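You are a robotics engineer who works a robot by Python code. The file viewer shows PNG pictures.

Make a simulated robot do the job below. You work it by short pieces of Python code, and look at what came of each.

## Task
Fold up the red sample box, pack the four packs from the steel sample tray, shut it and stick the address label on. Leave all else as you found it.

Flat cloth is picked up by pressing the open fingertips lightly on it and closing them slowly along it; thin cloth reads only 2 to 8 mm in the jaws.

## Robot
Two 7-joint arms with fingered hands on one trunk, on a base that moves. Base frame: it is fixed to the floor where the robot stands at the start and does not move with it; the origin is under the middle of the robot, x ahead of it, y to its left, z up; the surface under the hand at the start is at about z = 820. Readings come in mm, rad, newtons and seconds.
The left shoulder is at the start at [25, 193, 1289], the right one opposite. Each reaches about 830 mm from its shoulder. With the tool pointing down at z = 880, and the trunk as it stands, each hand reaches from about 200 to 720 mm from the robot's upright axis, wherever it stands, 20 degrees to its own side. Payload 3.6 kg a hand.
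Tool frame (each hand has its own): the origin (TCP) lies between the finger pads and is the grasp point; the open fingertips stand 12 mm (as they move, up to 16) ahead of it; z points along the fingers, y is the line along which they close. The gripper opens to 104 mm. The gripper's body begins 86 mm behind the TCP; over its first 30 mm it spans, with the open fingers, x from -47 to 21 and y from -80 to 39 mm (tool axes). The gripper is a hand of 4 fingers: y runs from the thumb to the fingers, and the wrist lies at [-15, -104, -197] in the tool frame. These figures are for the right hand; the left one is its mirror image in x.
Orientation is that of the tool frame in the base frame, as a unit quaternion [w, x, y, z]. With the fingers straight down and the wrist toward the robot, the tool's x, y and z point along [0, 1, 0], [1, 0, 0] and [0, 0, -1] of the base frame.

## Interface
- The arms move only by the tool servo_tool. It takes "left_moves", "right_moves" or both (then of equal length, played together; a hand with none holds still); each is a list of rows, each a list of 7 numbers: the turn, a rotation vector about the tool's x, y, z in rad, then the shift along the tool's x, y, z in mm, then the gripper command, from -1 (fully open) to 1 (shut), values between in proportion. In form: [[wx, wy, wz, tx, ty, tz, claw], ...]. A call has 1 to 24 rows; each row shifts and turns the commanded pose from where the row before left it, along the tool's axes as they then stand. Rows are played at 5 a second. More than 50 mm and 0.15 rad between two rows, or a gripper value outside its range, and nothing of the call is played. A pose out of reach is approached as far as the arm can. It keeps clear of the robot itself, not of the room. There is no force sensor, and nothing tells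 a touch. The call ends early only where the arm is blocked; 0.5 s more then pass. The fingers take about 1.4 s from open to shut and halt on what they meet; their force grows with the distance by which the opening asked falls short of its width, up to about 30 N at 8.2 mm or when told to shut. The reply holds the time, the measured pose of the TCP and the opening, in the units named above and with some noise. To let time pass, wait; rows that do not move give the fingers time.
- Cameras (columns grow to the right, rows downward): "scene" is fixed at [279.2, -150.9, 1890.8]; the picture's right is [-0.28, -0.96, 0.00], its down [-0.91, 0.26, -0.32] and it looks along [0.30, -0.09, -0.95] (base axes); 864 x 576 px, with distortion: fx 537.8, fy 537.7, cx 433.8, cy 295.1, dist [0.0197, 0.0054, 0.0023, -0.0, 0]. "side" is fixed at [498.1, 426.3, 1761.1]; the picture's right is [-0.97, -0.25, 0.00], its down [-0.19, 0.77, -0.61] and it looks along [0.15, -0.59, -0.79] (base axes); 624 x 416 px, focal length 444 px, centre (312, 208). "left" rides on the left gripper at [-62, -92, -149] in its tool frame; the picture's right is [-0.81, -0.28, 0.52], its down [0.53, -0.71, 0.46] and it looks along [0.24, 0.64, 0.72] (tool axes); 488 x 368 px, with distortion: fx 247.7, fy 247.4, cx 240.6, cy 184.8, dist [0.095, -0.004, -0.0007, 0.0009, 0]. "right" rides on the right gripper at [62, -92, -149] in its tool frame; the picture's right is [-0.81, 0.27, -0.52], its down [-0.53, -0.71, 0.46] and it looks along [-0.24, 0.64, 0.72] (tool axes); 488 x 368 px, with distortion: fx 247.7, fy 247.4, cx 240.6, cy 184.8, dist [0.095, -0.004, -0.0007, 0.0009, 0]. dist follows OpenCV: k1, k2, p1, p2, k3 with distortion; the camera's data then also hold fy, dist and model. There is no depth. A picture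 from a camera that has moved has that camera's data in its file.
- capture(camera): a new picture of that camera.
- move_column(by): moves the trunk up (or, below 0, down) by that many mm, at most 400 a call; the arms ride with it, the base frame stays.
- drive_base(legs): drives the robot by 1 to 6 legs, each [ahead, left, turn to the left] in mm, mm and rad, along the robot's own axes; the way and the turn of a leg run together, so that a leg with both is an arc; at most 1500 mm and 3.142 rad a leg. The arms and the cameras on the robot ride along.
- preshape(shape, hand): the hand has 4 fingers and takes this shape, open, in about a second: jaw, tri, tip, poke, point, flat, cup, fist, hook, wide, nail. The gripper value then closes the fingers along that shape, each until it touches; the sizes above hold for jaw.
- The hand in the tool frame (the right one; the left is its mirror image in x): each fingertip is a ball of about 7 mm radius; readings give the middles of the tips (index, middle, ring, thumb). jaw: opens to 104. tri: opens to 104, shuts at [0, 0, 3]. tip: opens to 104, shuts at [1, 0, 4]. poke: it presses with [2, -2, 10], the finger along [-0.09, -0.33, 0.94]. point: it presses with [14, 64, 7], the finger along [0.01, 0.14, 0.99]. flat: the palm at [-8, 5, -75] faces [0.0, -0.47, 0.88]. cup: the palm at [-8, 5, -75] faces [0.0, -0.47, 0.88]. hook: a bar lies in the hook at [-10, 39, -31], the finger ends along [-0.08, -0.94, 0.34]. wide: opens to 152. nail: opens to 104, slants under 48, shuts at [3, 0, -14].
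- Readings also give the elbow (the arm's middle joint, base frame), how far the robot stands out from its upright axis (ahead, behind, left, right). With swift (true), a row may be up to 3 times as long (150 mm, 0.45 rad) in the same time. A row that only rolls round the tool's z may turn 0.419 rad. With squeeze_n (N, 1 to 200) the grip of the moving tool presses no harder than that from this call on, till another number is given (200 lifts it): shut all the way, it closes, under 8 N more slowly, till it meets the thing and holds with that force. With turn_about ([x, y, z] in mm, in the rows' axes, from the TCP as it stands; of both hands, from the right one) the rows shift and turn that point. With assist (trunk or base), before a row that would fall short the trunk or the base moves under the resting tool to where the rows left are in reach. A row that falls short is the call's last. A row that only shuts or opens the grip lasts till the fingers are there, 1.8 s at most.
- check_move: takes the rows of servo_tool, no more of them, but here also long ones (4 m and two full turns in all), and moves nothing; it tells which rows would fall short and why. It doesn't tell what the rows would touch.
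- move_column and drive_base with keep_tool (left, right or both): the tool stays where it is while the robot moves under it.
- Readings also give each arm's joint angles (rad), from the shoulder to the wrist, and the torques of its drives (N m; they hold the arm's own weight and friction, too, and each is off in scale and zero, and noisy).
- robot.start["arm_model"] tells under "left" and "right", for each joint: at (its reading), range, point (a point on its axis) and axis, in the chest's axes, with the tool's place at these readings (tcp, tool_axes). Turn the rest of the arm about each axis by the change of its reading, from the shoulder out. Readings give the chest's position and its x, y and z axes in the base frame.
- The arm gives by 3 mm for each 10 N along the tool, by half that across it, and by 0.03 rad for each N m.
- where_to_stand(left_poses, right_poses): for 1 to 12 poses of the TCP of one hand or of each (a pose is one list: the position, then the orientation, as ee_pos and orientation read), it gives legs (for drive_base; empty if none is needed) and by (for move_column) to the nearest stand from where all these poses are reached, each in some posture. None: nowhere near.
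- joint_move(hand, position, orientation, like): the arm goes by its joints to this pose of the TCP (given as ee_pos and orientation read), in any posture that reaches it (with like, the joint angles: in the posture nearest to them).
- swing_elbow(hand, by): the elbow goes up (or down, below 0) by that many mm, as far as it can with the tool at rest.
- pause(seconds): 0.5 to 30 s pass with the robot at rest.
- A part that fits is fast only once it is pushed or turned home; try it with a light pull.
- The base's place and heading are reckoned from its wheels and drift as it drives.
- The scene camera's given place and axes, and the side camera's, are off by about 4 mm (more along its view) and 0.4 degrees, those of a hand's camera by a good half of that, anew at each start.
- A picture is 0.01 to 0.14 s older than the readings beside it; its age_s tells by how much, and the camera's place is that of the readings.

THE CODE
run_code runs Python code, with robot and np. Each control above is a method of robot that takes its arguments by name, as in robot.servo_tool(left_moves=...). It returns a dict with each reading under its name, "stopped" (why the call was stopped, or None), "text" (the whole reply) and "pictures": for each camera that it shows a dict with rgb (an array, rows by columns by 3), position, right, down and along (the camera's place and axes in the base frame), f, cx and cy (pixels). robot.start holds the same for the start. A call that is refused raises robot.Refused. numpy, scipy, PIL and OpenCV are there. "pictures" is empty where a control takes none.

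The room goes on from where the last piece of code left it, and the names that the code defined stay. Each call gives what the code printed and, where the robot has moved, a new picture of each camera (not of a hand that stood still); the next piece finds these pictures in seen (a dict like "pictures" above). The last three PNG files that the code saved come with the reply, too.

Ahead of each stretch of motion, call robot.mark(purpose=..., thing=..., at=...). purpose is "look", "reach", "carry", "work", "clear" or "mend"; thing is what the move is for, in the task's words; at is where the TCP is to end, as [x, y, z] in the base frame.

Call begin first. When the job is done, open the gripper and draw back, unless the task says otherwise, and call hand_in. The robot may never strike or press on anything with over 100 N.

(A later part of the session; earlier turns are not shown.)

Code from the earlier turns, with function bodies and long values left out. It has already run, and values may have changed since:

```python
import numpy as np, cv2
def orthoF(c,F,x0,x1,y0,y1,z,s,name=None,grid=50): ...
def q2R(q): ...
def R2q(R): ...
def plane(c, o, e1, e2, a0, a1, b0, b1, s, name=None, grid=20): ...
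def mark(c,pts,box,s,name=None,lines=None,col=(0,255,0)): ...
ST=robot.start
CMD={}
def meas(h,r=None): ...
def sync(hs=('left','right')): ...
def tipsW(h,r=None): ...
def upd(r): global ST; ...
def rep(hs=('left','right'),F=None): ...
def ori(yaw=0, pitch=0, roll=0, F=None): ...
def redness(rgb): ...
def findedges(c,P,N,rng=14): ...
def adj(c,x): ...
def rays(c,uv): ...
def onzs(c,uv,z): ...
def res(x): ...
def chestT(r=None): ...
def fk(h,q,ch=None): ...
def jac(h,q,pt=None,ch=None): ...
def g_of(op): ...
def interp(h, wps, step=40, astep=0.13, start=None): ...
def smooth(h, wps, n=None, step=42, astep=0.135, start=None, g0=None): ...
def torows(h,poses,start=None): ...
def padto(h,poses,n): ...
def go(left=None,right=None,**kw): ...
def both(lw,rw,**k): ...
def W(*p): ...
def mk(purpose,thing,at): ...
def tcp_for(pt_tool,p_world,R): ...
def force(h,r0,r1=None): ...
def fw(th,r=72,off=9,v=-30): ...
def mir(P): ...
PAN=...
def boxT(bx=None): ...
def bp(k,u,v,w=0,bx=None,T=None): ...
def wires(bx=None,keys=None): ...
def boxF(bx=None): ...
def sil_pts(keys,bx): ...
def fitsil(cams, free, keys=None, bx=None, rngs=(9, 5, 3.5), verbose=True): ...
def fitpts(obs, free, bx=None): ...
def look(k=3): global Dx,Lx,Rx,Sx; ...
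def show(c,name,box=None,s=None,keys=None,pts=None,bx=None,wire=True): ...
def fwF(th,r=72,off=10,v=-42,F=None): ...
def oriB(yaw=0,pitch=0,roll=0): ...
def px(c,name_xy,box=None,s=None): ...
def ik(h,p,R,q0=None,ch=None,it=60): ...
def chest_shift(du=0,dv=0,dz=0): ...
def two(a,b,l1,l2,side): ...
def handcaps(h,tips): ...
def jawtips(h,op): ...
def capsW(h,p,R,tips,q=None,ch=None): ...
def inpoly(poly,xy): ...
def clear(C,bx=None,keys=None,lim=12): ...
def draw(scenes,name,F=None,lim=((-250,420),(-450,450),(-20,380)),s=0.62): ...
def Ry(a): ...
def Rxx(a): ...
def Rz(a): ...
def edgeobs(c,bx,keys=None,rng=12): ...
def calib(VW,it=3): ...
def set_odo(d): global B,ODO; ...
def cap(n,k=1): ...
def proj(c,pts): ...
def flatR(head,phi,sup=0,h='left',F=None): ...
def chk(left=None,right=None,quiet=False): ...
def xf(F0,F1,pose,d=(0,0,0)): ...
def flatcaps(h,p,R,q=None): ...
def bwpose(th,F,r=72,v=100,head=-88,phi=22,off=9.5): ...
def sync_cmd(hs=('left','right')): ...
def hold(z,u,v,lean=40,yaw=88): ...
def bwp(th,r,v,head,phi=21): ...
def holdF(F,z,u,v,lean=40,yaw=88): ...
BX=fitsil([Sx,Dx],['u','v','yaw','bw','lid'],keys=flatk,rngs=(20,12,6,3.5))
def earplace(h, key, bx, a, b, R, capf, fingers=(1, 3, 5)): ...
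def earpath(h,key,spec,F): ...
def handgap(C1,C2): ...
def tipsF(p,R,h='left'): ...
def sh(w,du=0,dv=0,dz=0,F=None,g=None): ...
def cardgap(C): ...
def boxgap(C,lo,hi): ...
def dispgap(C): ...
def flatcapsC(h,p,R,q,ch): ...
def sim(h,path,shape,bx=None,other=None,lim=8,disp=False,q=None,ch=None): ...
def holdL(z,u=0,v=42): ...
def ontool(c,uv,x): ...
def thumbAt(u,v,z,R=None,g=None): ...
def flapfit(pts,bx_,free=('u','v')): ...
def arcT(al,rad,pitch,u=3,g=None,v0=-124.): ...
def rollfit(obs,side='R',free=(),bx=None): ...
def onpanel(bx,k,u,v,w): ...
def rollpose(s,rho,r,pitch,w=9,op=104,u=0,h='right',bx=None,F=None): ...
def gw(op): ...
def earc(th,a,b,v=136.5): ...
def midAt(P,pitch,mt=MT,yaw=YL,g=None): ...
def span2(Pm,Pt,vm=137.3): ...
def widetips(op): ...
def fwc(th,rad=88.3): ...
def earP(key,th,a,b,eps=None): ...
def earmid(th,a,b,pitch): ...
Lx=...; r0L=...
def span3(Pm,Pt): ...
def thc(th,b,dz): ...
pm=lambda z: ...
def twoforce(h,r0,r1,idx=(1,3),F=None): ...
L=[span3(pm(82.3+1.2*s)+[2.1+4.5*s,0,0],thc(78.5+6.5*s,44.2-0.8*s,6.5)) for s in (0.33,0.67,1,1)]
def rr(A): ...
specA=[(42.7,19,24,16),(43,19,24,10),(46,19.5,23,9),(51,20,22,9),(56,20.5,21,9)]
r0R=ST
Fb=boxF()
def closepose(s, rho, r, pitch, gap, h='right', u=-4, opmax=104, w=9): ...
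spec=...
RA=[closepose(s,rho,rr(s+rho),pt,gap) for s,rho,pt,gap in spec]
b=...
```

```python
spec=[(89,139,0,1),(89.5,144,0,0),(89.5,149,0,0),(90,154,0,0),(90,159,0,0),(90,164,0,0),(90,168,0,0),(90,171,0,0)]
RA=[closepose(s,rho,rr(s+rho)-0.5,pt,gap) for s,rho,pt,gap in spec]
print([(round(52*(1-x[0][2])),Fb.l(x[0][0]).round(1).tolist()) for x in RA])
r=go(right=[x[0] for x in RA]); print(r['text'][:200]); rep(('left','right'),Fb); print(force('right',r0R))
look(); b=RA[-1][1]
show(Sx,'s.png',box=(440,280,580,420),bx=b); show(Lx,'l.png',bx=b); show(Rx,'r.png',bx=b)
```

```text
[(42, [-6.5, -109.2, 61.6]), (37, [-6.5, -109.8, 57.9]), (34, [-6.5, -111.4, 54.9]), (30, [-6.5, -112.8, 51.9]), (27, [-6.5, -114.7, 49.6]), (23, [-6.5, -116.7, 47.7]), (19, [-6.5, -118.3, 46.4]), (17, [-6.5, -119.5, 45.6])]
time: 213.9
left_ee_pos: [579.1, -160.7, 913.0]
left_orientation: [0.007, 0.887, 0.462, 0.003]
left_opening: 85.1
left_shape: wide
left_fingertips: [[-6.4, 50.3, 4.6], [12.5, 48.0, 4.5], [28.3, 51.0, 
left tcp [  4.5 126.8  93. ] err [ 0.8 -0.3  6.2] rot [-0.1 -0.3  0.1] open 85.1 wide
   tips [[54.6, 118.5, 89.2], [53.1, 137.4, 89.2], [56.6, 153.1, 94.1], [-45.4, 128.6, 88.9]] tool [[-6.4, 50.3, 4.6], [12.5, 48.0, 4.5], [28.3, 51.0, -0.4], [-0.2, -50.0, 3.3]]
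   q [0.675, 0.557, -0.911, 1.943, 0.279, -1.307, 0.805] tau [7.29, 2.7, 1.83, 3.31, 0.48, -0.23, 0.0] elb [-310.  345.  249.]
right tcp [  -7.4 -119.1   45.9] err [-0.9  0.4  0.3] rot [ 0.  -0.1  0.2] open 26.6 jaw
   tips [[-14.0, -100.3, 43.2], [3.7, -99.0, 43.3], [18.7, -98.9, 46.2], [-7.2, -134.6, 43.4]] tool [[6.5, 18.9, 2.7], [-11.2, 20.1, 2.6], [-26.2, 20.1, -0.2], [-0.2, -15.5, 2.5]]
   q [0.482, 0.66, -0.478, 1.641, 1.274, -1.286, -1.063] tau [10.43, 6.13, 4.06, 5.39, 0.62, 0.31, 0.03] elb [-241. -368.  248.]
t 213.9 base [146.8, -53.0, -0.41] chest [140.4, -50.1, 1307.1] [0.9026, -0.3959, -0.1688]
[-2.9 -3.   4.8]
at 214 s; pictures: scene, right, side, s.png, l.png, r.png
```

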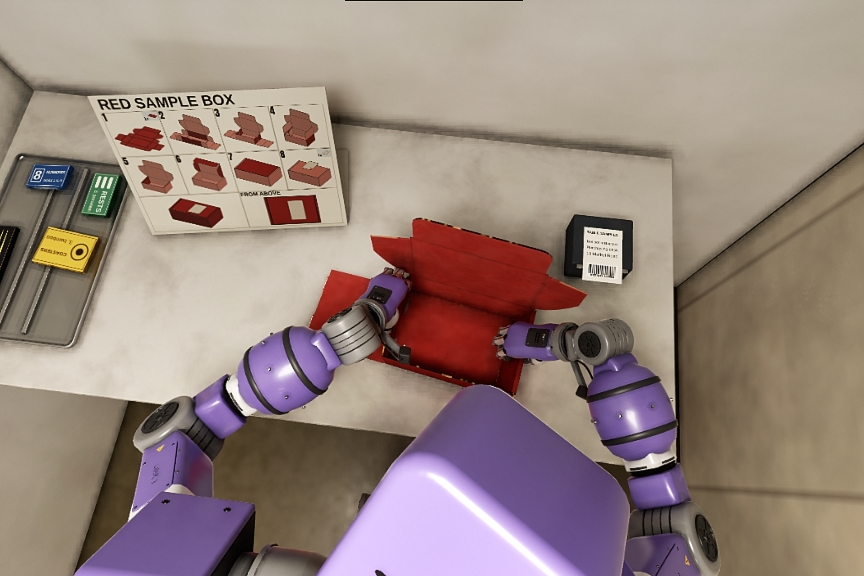

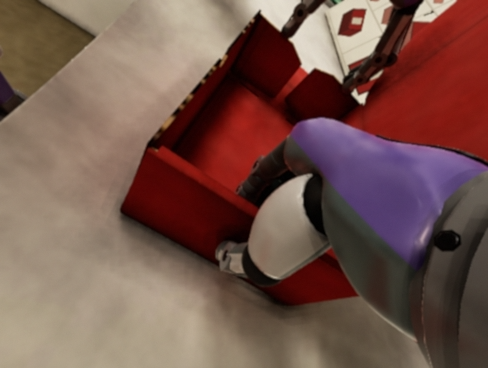

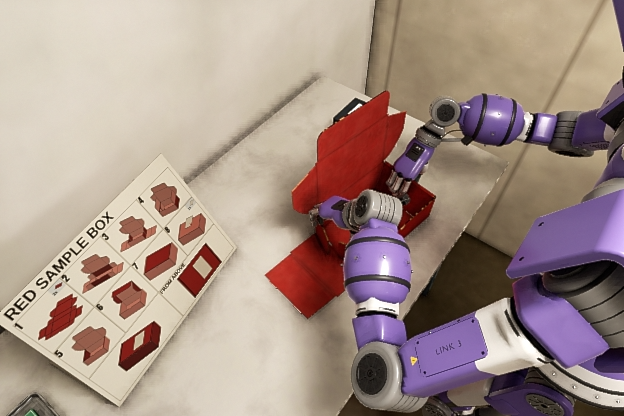

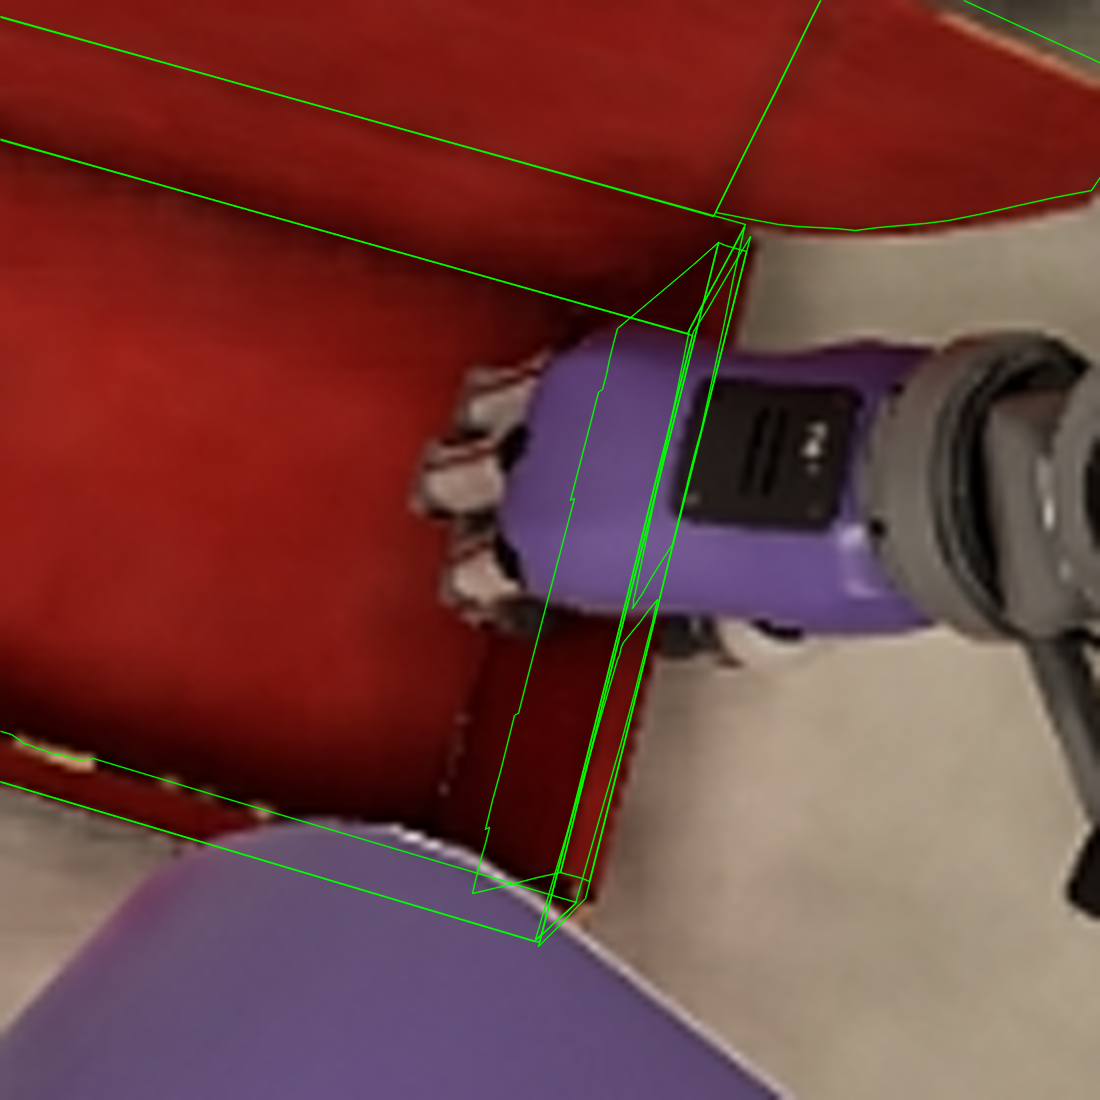

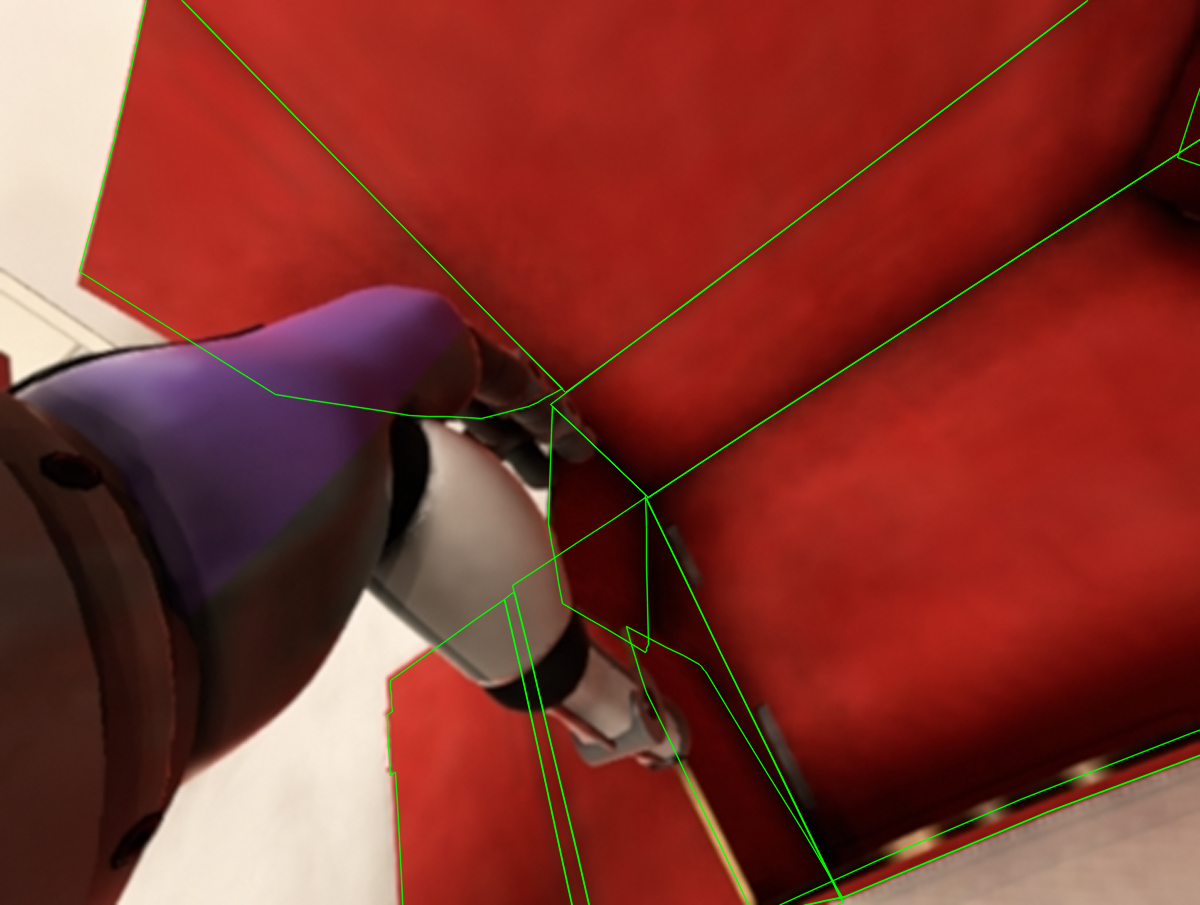

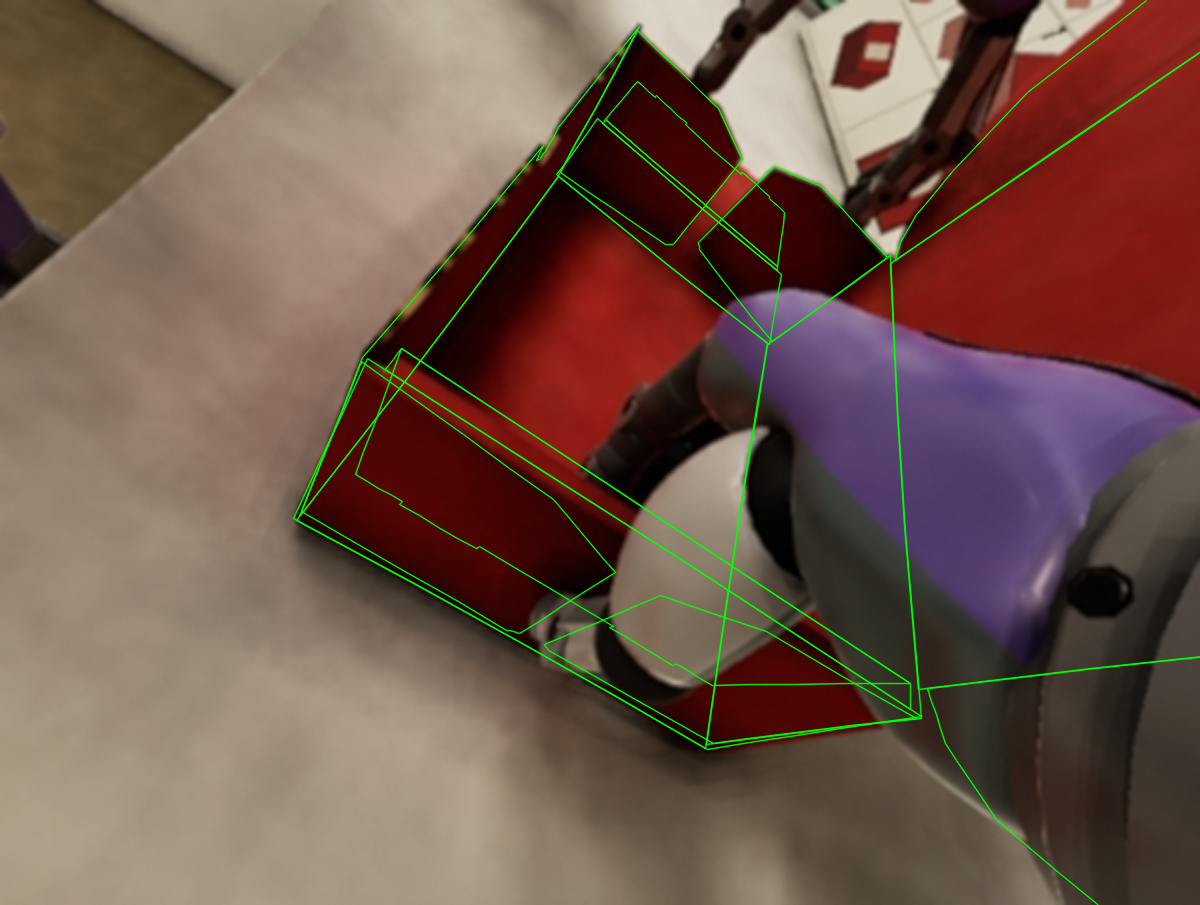

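```python
Rc=CMD['right'][1]
RA=[(Fb.w([-6.5,-121,45.2]),Rc,g_of(13)),(Fb.w([-6.5,-122.5,45]),Rc,g_of(9)),(Fb.w([-6.5,-123.5,45]),Rc,g_of(4)),(Fb.w([-6.5,-124,45]),Rc,1),(Fb.w([-6.5,-124,45]),Rc,1),(Fb.w([-6.5,-124,45]),Rc,1)]
r=go(right=RA); print([l for l in r['text'].split('\n') if not any(k in l for k in('left_','right_','chest','trunk','robot x','stands'))]); rep(('right',),Fb); print(force('right',r0R))
look(); b=dict(BX,sR=90,tR=90,iR=90,bw=88.5); b=fitsil([Sx,Dx],['u','v','yaw','bw','lid'],bx=b)
show(Sx,'s.png',box=(460,290,560,400),bx=b); show(Dx,'d.png',box=(360,150,460,250),bx=b); show(Rx,'r.png',bx=b)
```

```text
['time: 215.7', "right joints allow a turn about the tool's z of: [2.094, -2.618]"]
right tcp [  -7.4 -121.8   46.5] err [-0.9  2.2  1.5] rot [ 0.3 -0.2  0.3] open 21.4 jaw
   tips [[-12.9, -103.8, 42.5], [3.3, -102.2, 43.5], [20.5, -103.8, 48.1], [-7.4, -134.9, 45.0]] tool [[5.4, 18.0, 4.1], [-10.8, 19.5, 3.1], [-28.0, 17.9, -1.4], [0.1, -13.1, 1.4]]
   q [0.48, 0.665, -0.473, 1.635, 1.288, -1.286, -1.077] tau [9.92, 8.65, 4.54, 2.74, -0.53, -0.14, -0.12] elb [-243. -367.  249.]
t 215.7 base [146.8, -53.0, -0.41] chest [140.5, -49.5, 1307.2] [0.9027, -0.396, -0.1685]
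[-3.1  2.1  7.3]
{'u': (76.8, 0.3), 'v': (-60.3, 0.3), 'yaw': (-9.3, 0.1), 'bw': (88.6, 0.4), 'lid': (-1.7, 0.6)} n [160, 240] rms 0.74
at 216 s; pictures: scene, right, side, s.png, d.png, r.png
```

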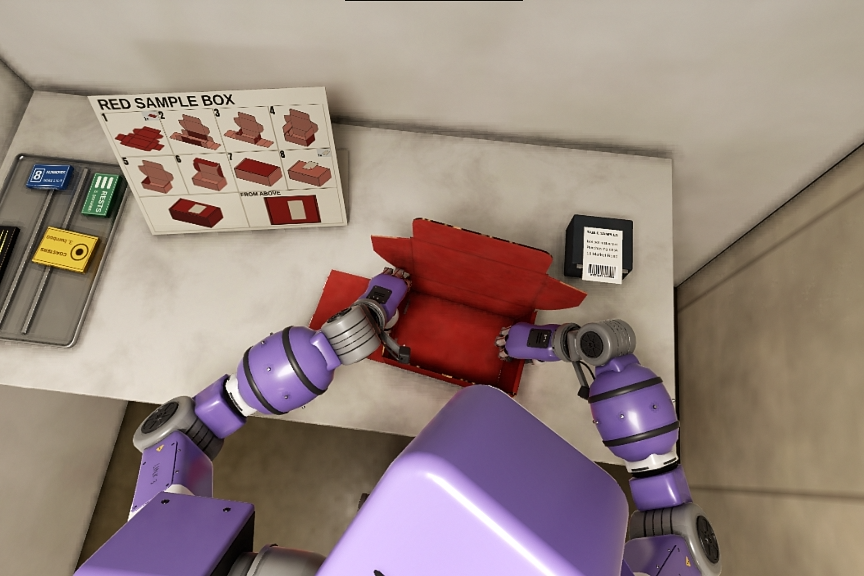

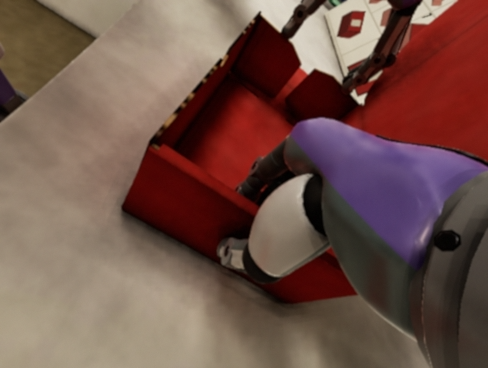

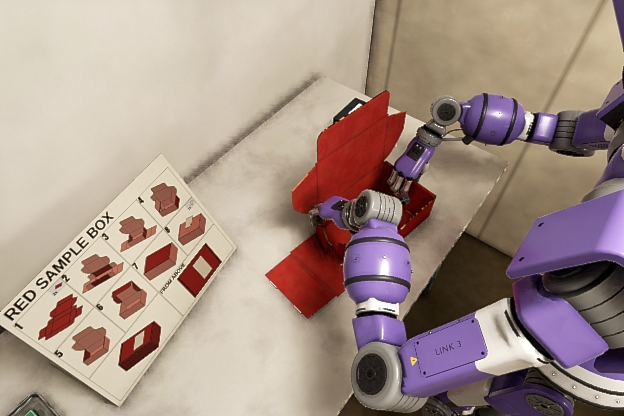

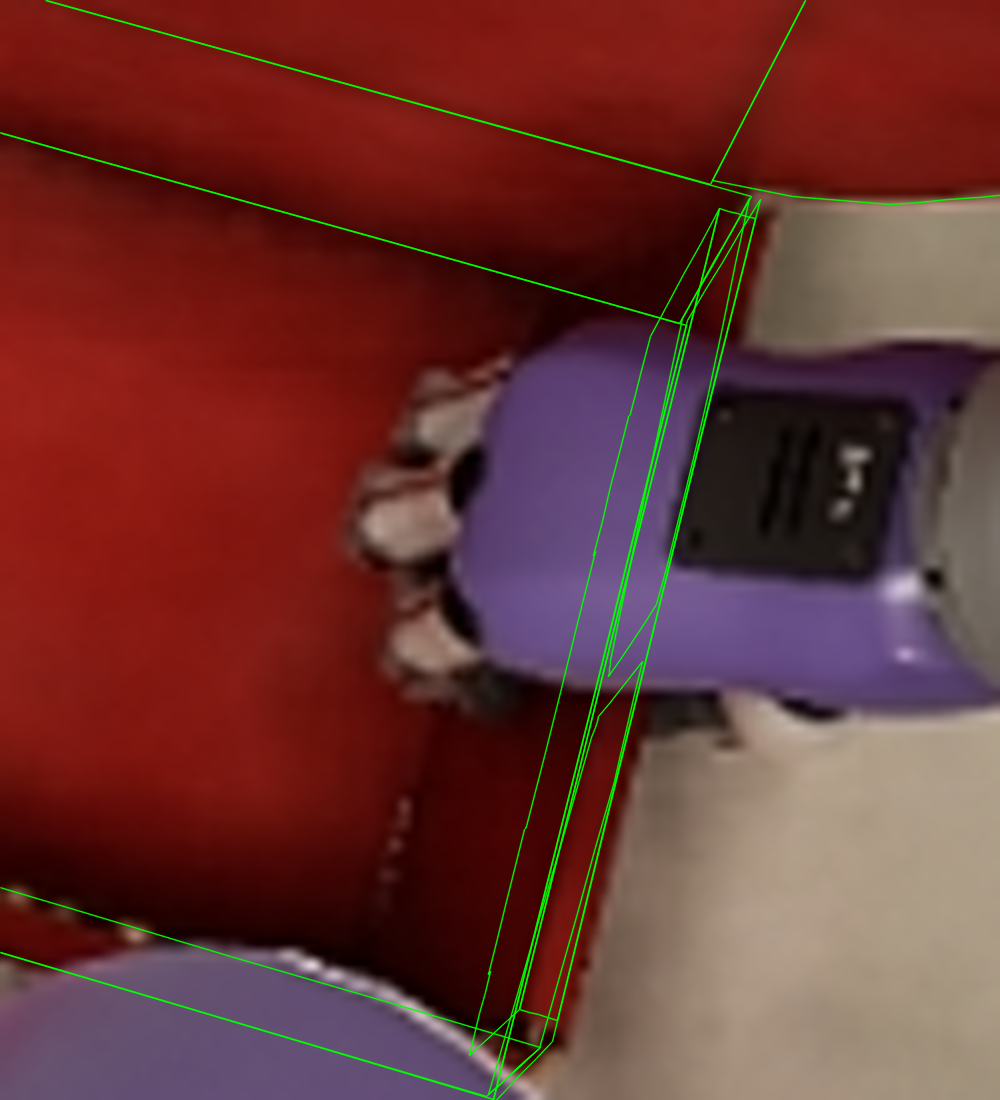

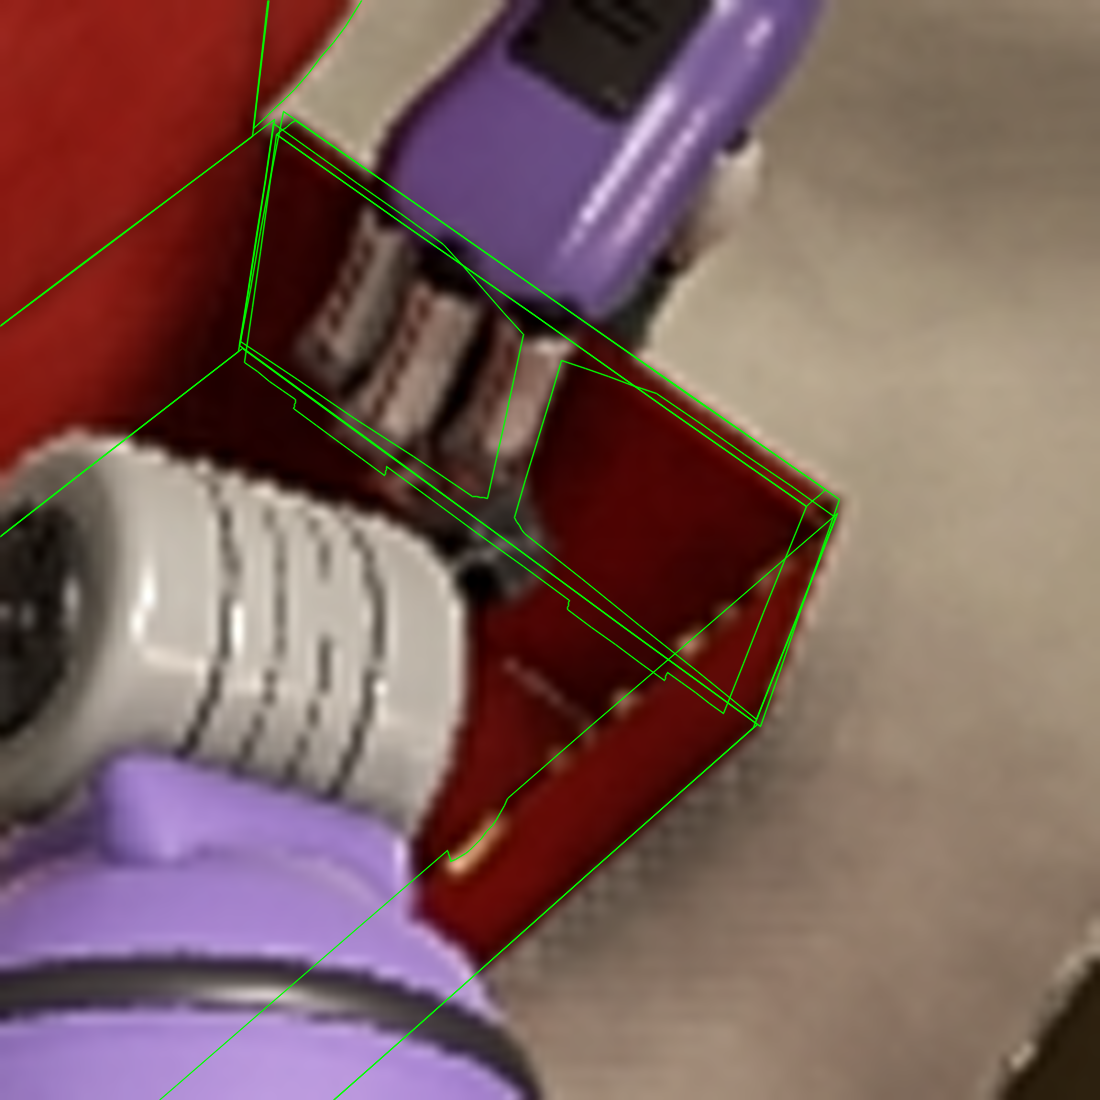

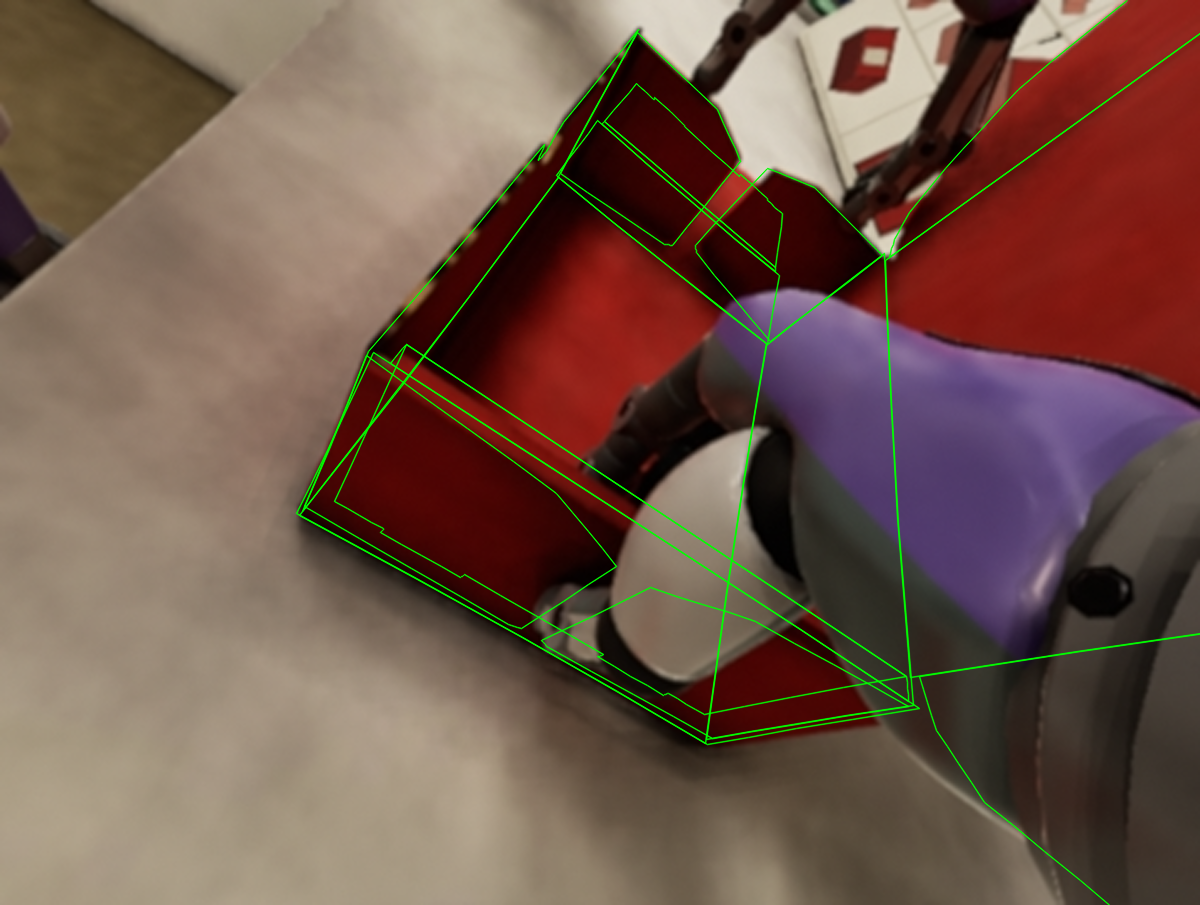

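```python
look()
print(BX)
Fb=boxF()
rep(['left','right'],Fb)
show(Sx,'s.png',(320,200,620,450))
show(Dx,'d.png',(260,70,500,330))
from PIL import Image
Image.fromarray(Rx['rgb']).resize((976,736),Image.LANCZOS).save('r.png')
import inspect
```

```text
{'fw': 88.5, 'bw': 87, 'lid': -1.5, 'tuck': 0, 'efL': 83.04594559282341, 'ebL': 69, 'dL': 0, 'sL': 0, 'tL': 0.0, 'iL': 0, 'efR': 88, 'ebR': 88, 'dR': 0, 'sR': 42.7, 'tR': 9.5, 'iR': 9.5, 'u': 76.6, 'v': -59.3, 'yaw': -9.4, 'z': 1.5, 'tilt': 0, 'roll': 0}
left tcp [  4.5 127.2  93. ] err [0.9 0.  6.2] rot [-0.1 -0.3  0.1] open 85.2 wide
   tips [[54.6, 118.8, 89.2], [53.1, 137.8, 89.2], [56.6, 153.5, 94.1], [-45.4, 128.9, 88.9]] tool [[-6.4, 50.3, 4.6], [12.5, 48.0, 4.5], [28.3, 51.0, -0.4], [-0.2, -50.0, 3.3]]
   q [0.675, 0.557, -0.911, 1.943, 0.281, -1.307, 0.805] tau [7.43, 2.17, 1.73, 2.96, 0.5, -0.3, 0.01] elb [-310.  345.  249.]
right tcp [  -7.4 -121.8   46.5] err [-0.9  2.2  1.5] rot [ 0.3 -0.2  0.3] open 21.4 jaw
   tips [[-12.9, -103.8, 42.5], [3.3, -102.2, 43.5], [20.5, -103.8, 48.1], [-7.4, -134.9, 45.0]] tool [[5.4, 18.0, 4.1], [-10.8, 19.5, 3.1], [-28.0, 17.9, -1.4], [0.1, -13.1, 1.4]]
   q [0.48, 0.665, -0.473, 1.635, 1.288, -1.286, -1.077] tau [9.92, 8.65, 4.54, 2.74, -0.53, -0.14, -0.12] elb [-243. -367.  249.]
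t 215.7 base [146.8, -53.0, -0.41] chest [140.5, -49.5, 1307.2] [0.9027, -0.396, -0.1685]
at 216 s; pictures: s.png, d.png, r.png
```

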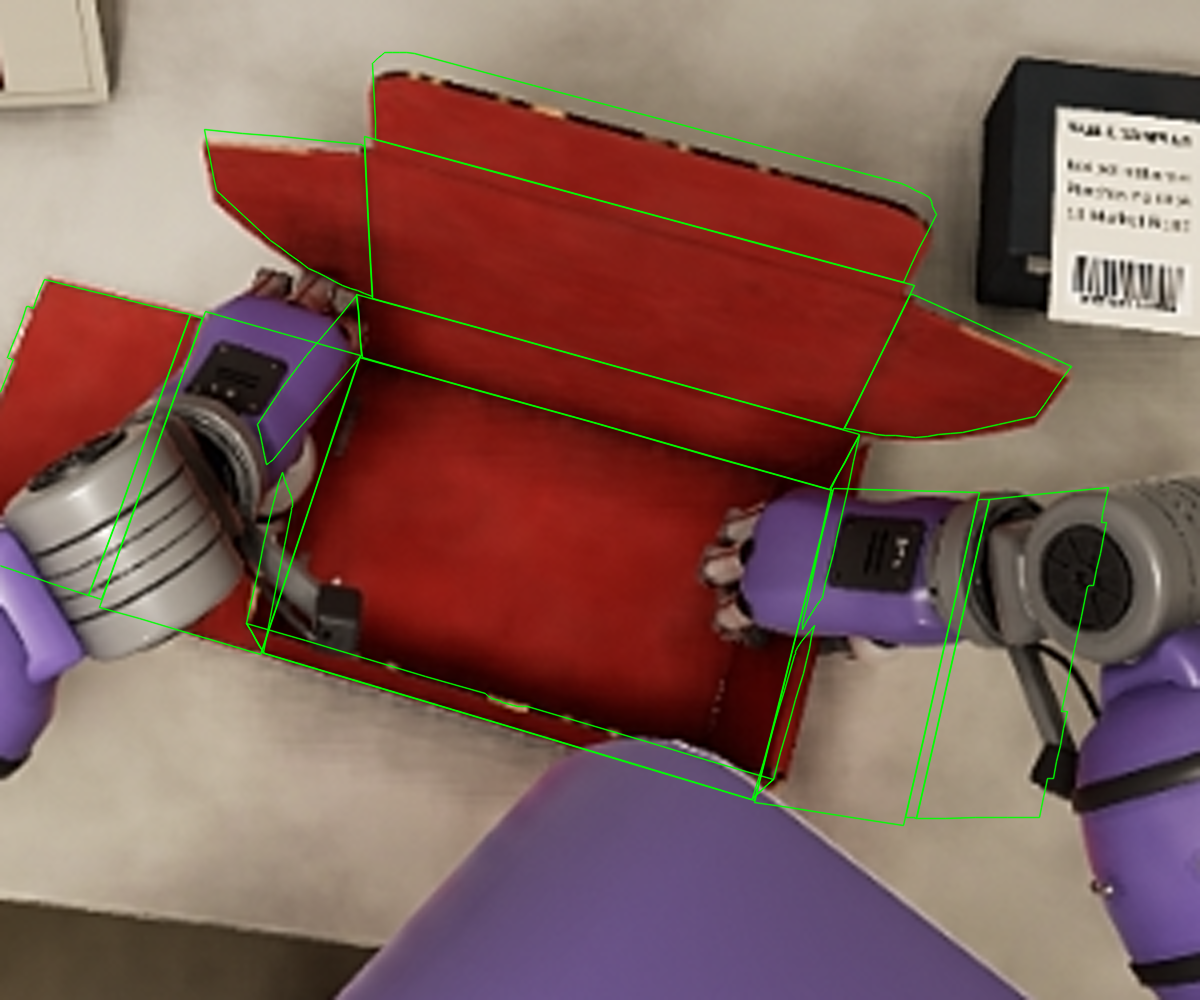

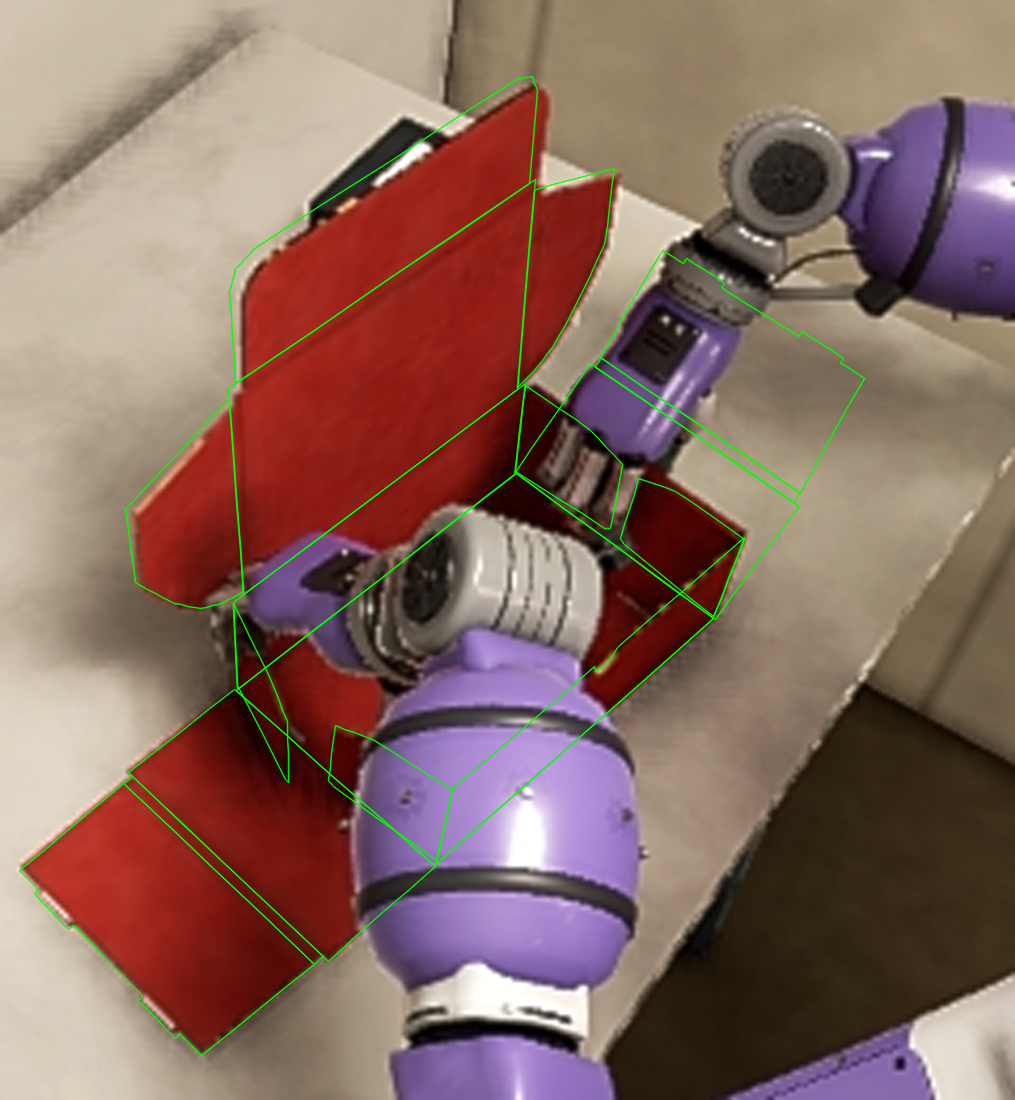

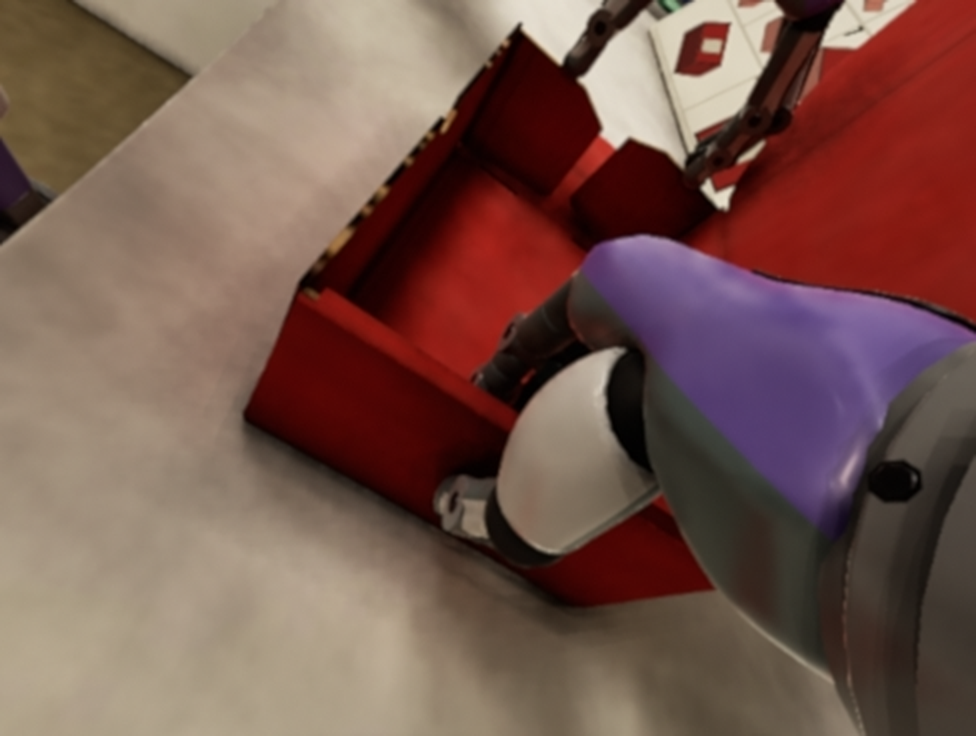

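```python
print(PAN)
BX.update(u=76.8,v=-60.3,yaw=-9.3,bw=88.6,lid=-1.7,sR=89,tR=81,iR=81); Fb=boxF()
def crop(c,name,box,k=8,gamma=0.6):
    a=(255*(c['rgb']/255.)**gamma).astype(np.uint8)
    im=Image.fromarray(a).crop(box); im=im.resize((im.width*k,im.height*k),Image.LANCZOS); im.save(name)
crop(Rx,'r.png',(110,110,280,240),7)
crop(Sx,'s.png',(470,290,560,410),9)
crop(Dx,'d.png',(370,150,450,240),12)
```

```text
{'base': (None, None, None, [(-82, -127.5), (82, -127.5), (82, 127.5), (-82, 127.5)]), 'fw': ('base', (-82, 0), (-1, 0), [(-82, -126), (-82, 126), (-165.5, 126), (-165.5, 10), (-158, 7), (-155.5, 0), (-158, -7), (-165.5, -10), (-165.5, -126)]), 'bw': ('base', (82, 0), (1, 0), [(82, -126), (82, 126), (165.5, 126), (165.5, -126)]), 'lid': ('bw', (165.5, 0), (1, 0), [(165.5, -118), (165.5, 118), (327, 118), (327, -118)]), 'tuck': ('lid', (327, 0), (1, 0), [(327, -113), (327, 113), (388, 113), (399, 108), (404, 96), (404, -96), (399, -108), (388, -113)]), 'efL': ('fw', (0, 126), (0, 1), [(-85.5, 126), (-85.5, 200), (-88, 204), (-148, 204), (-160, 178), (-164, 126)]), 'ebL': ('bw', (0, 126), (0, 1), [(85.5, 126), (85.5, 200), (88, 204), (148, 204), (160, 178), (164, 126)]), 'dL': ('lid', (0, 118), (0, 1), [(168, 118), (171, 133), (180, 150), (200, 168), (237, 192), (294, 192), (319, 120), (319, 118)]), 'sL': ('base', (0, 127.5), (0, 1), [(-83, 127.5), (83, 127.5), (83, 213.5), (-83, 213.5)]), 'tL': ('sL', (0, 213.5), (0, 1), [(-79, 213.5), (79, 213.5), (79, 220.5), (-79, 220.5)]), 'iL': ('tL', (0, 220.5), (0, 1), [(-79, 220.5), (79, 220.5), (76, 301.5), (59, 301.5), (59, 305), (29, 305), (29, 301.5), (-29, 301.5), (-29, 305), (-59, 305), (-59, 301.5), (-76, 301.5)]), 'efR': ('fw', (0, -126), (0, -1), [(-85.5, -126), (-85.5, -200), (-88, -204), (-148, -204), (-160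, -178), (-164, -126)]), 'ebR': ('bw', (0, -126), (0, -1), [(85.5, -126), (85.5, -200), (88, -204), (148, -204), (160, -178), (164, -126)]), 'dR': ('lid', (0, -118), (0, -1), [(168, -118), (171, -133), (180, -150), (200, -168), (237, -192), (294, -192), (319, -120), (319, -118)]), 'sR': ('base', (0, -127.5), (0, -1), [(-83, -127.5), (83, -127.5), (83, -213.5), (-83, -213.5)]), 'tR': ('sR', (0, -213.5), (0, -1), [(-79, -213.5), (79, -213.5), (79, -220.5), (-79, -220.5)]), 'iR': ('tR', (0, -220.5), (0, -1), [(-79, -220.5), (79, -220.5), (76, -301.5), (59, -301.5), (59, -305), (29, -305), (29, -301.5), (-29, -301.5), (-29, -305), (-59, -305), (-59, -301.5), (-76, -301.5)])}
at 216 s; pictures: r.png, s.png, d.png
```

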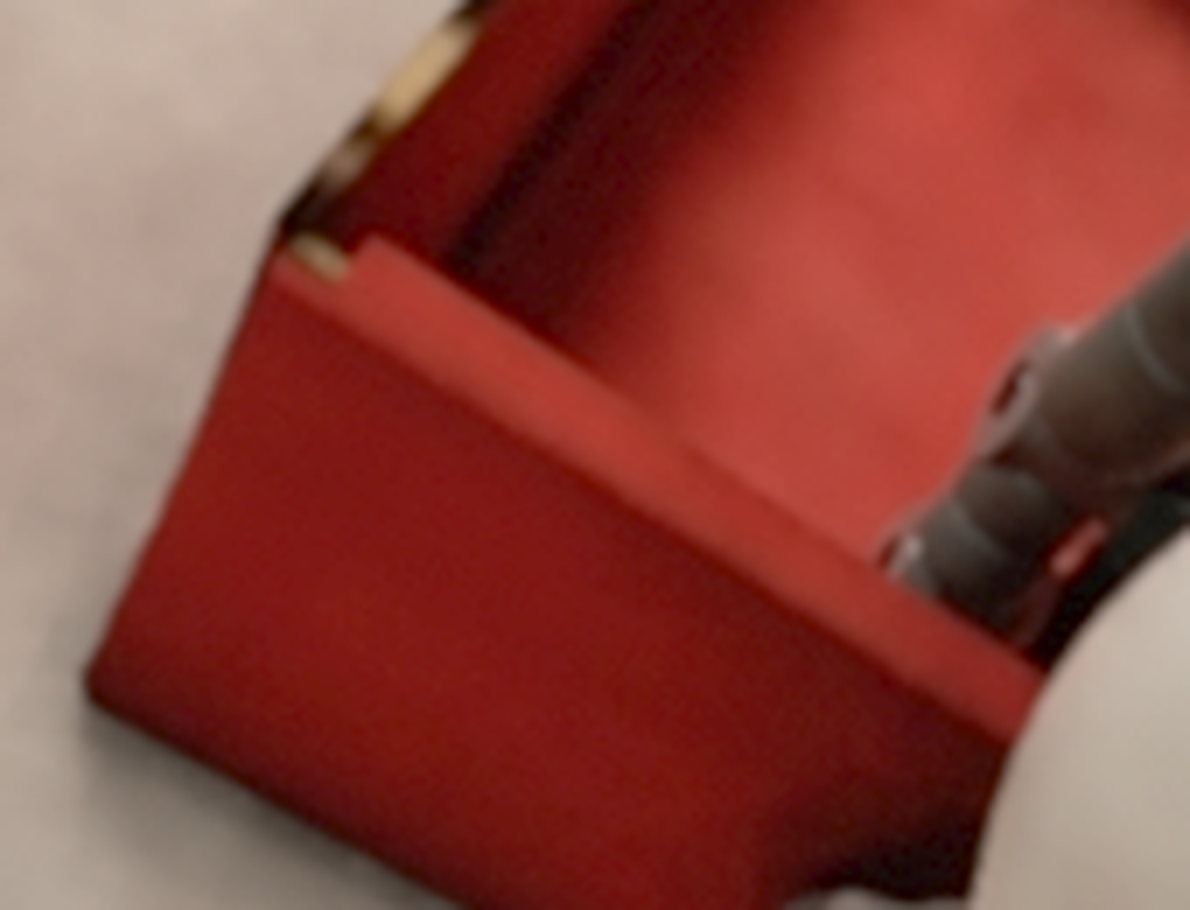

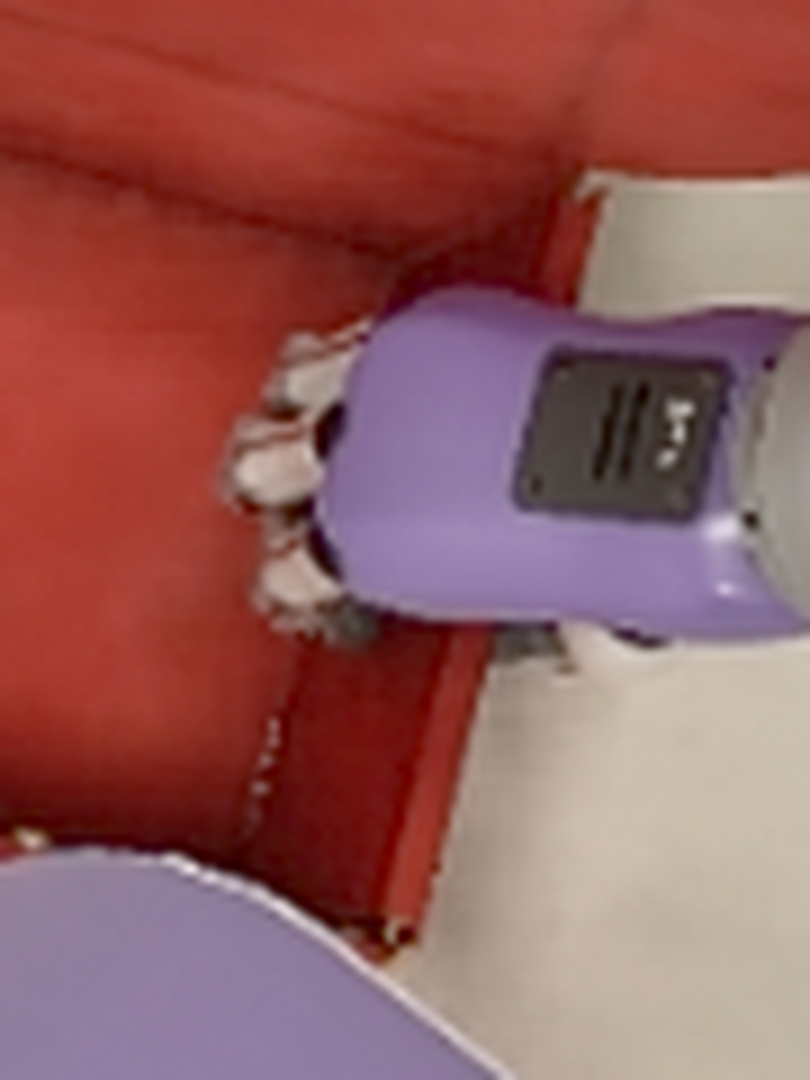

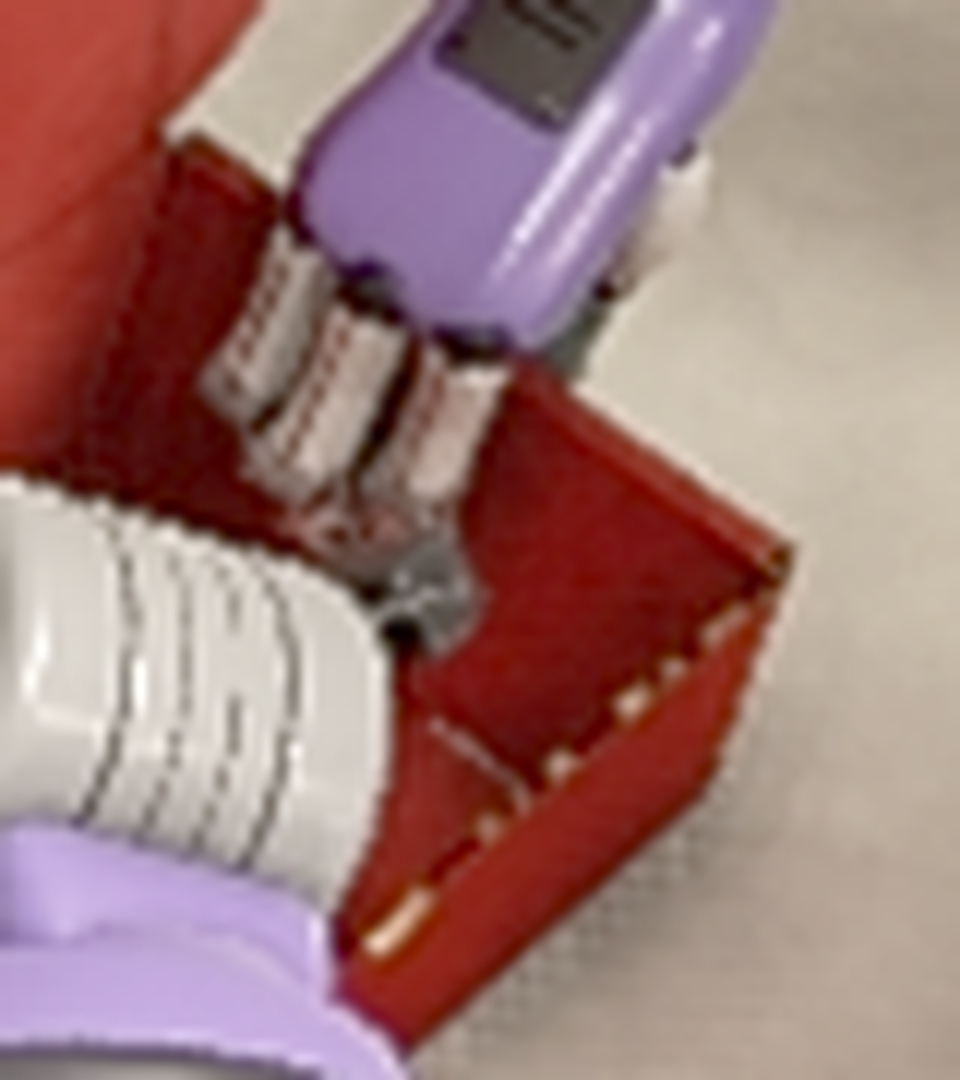

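```python
r_hold=dict(ST)
R=ori(90,-10,0,Fb)
op=36
t=jawtips('right',op)
p=tcp_for(t[3],Fb.w([-6.5,-137.5,28]),R)
print(Fb.l(p),Fb.l(p+t@R.T).round(1))
p0,R0=CMD['right']
Rm=ori(90,-1,0,Fb); pm=tcp_for(t[3],Fb.w([-6.5,-137.5,43]),Rm)
path=smooth('right',[(pm,Rm,g_of(op))],n=3)+smooth('right',[(p,R,g_of(op))],n=4,start=(pm,Rm),g0=g_of(op))
chk(right=path)
for a in path: print(Fb.l(a[0]).round(1),round(a[2],2))
```

```text
[  -6.5   -111.434   26.099] [[ -12.5  -87.4   18.2]
 [   4.5  -87.5   17.8]
 [  20.8  -85.8   21.6]
 [  -6.5 -137.5   28. ]]
every row is in reach
[  -6.9 -119.6   45.1] 0.8
[  -6.6 -114.    45.2] 0.46
[  -6.5 -111.5   45.2] 0.31
[  -6.5 -111.5   41.4] 0.31
[  -6.5 -111.4   35.2] 0.31
[  -6.5 -111.4   28.9] 0.31
[  -6.5 -111.4   26.1] 0.31
at 216 s; pictures: scene, side
```

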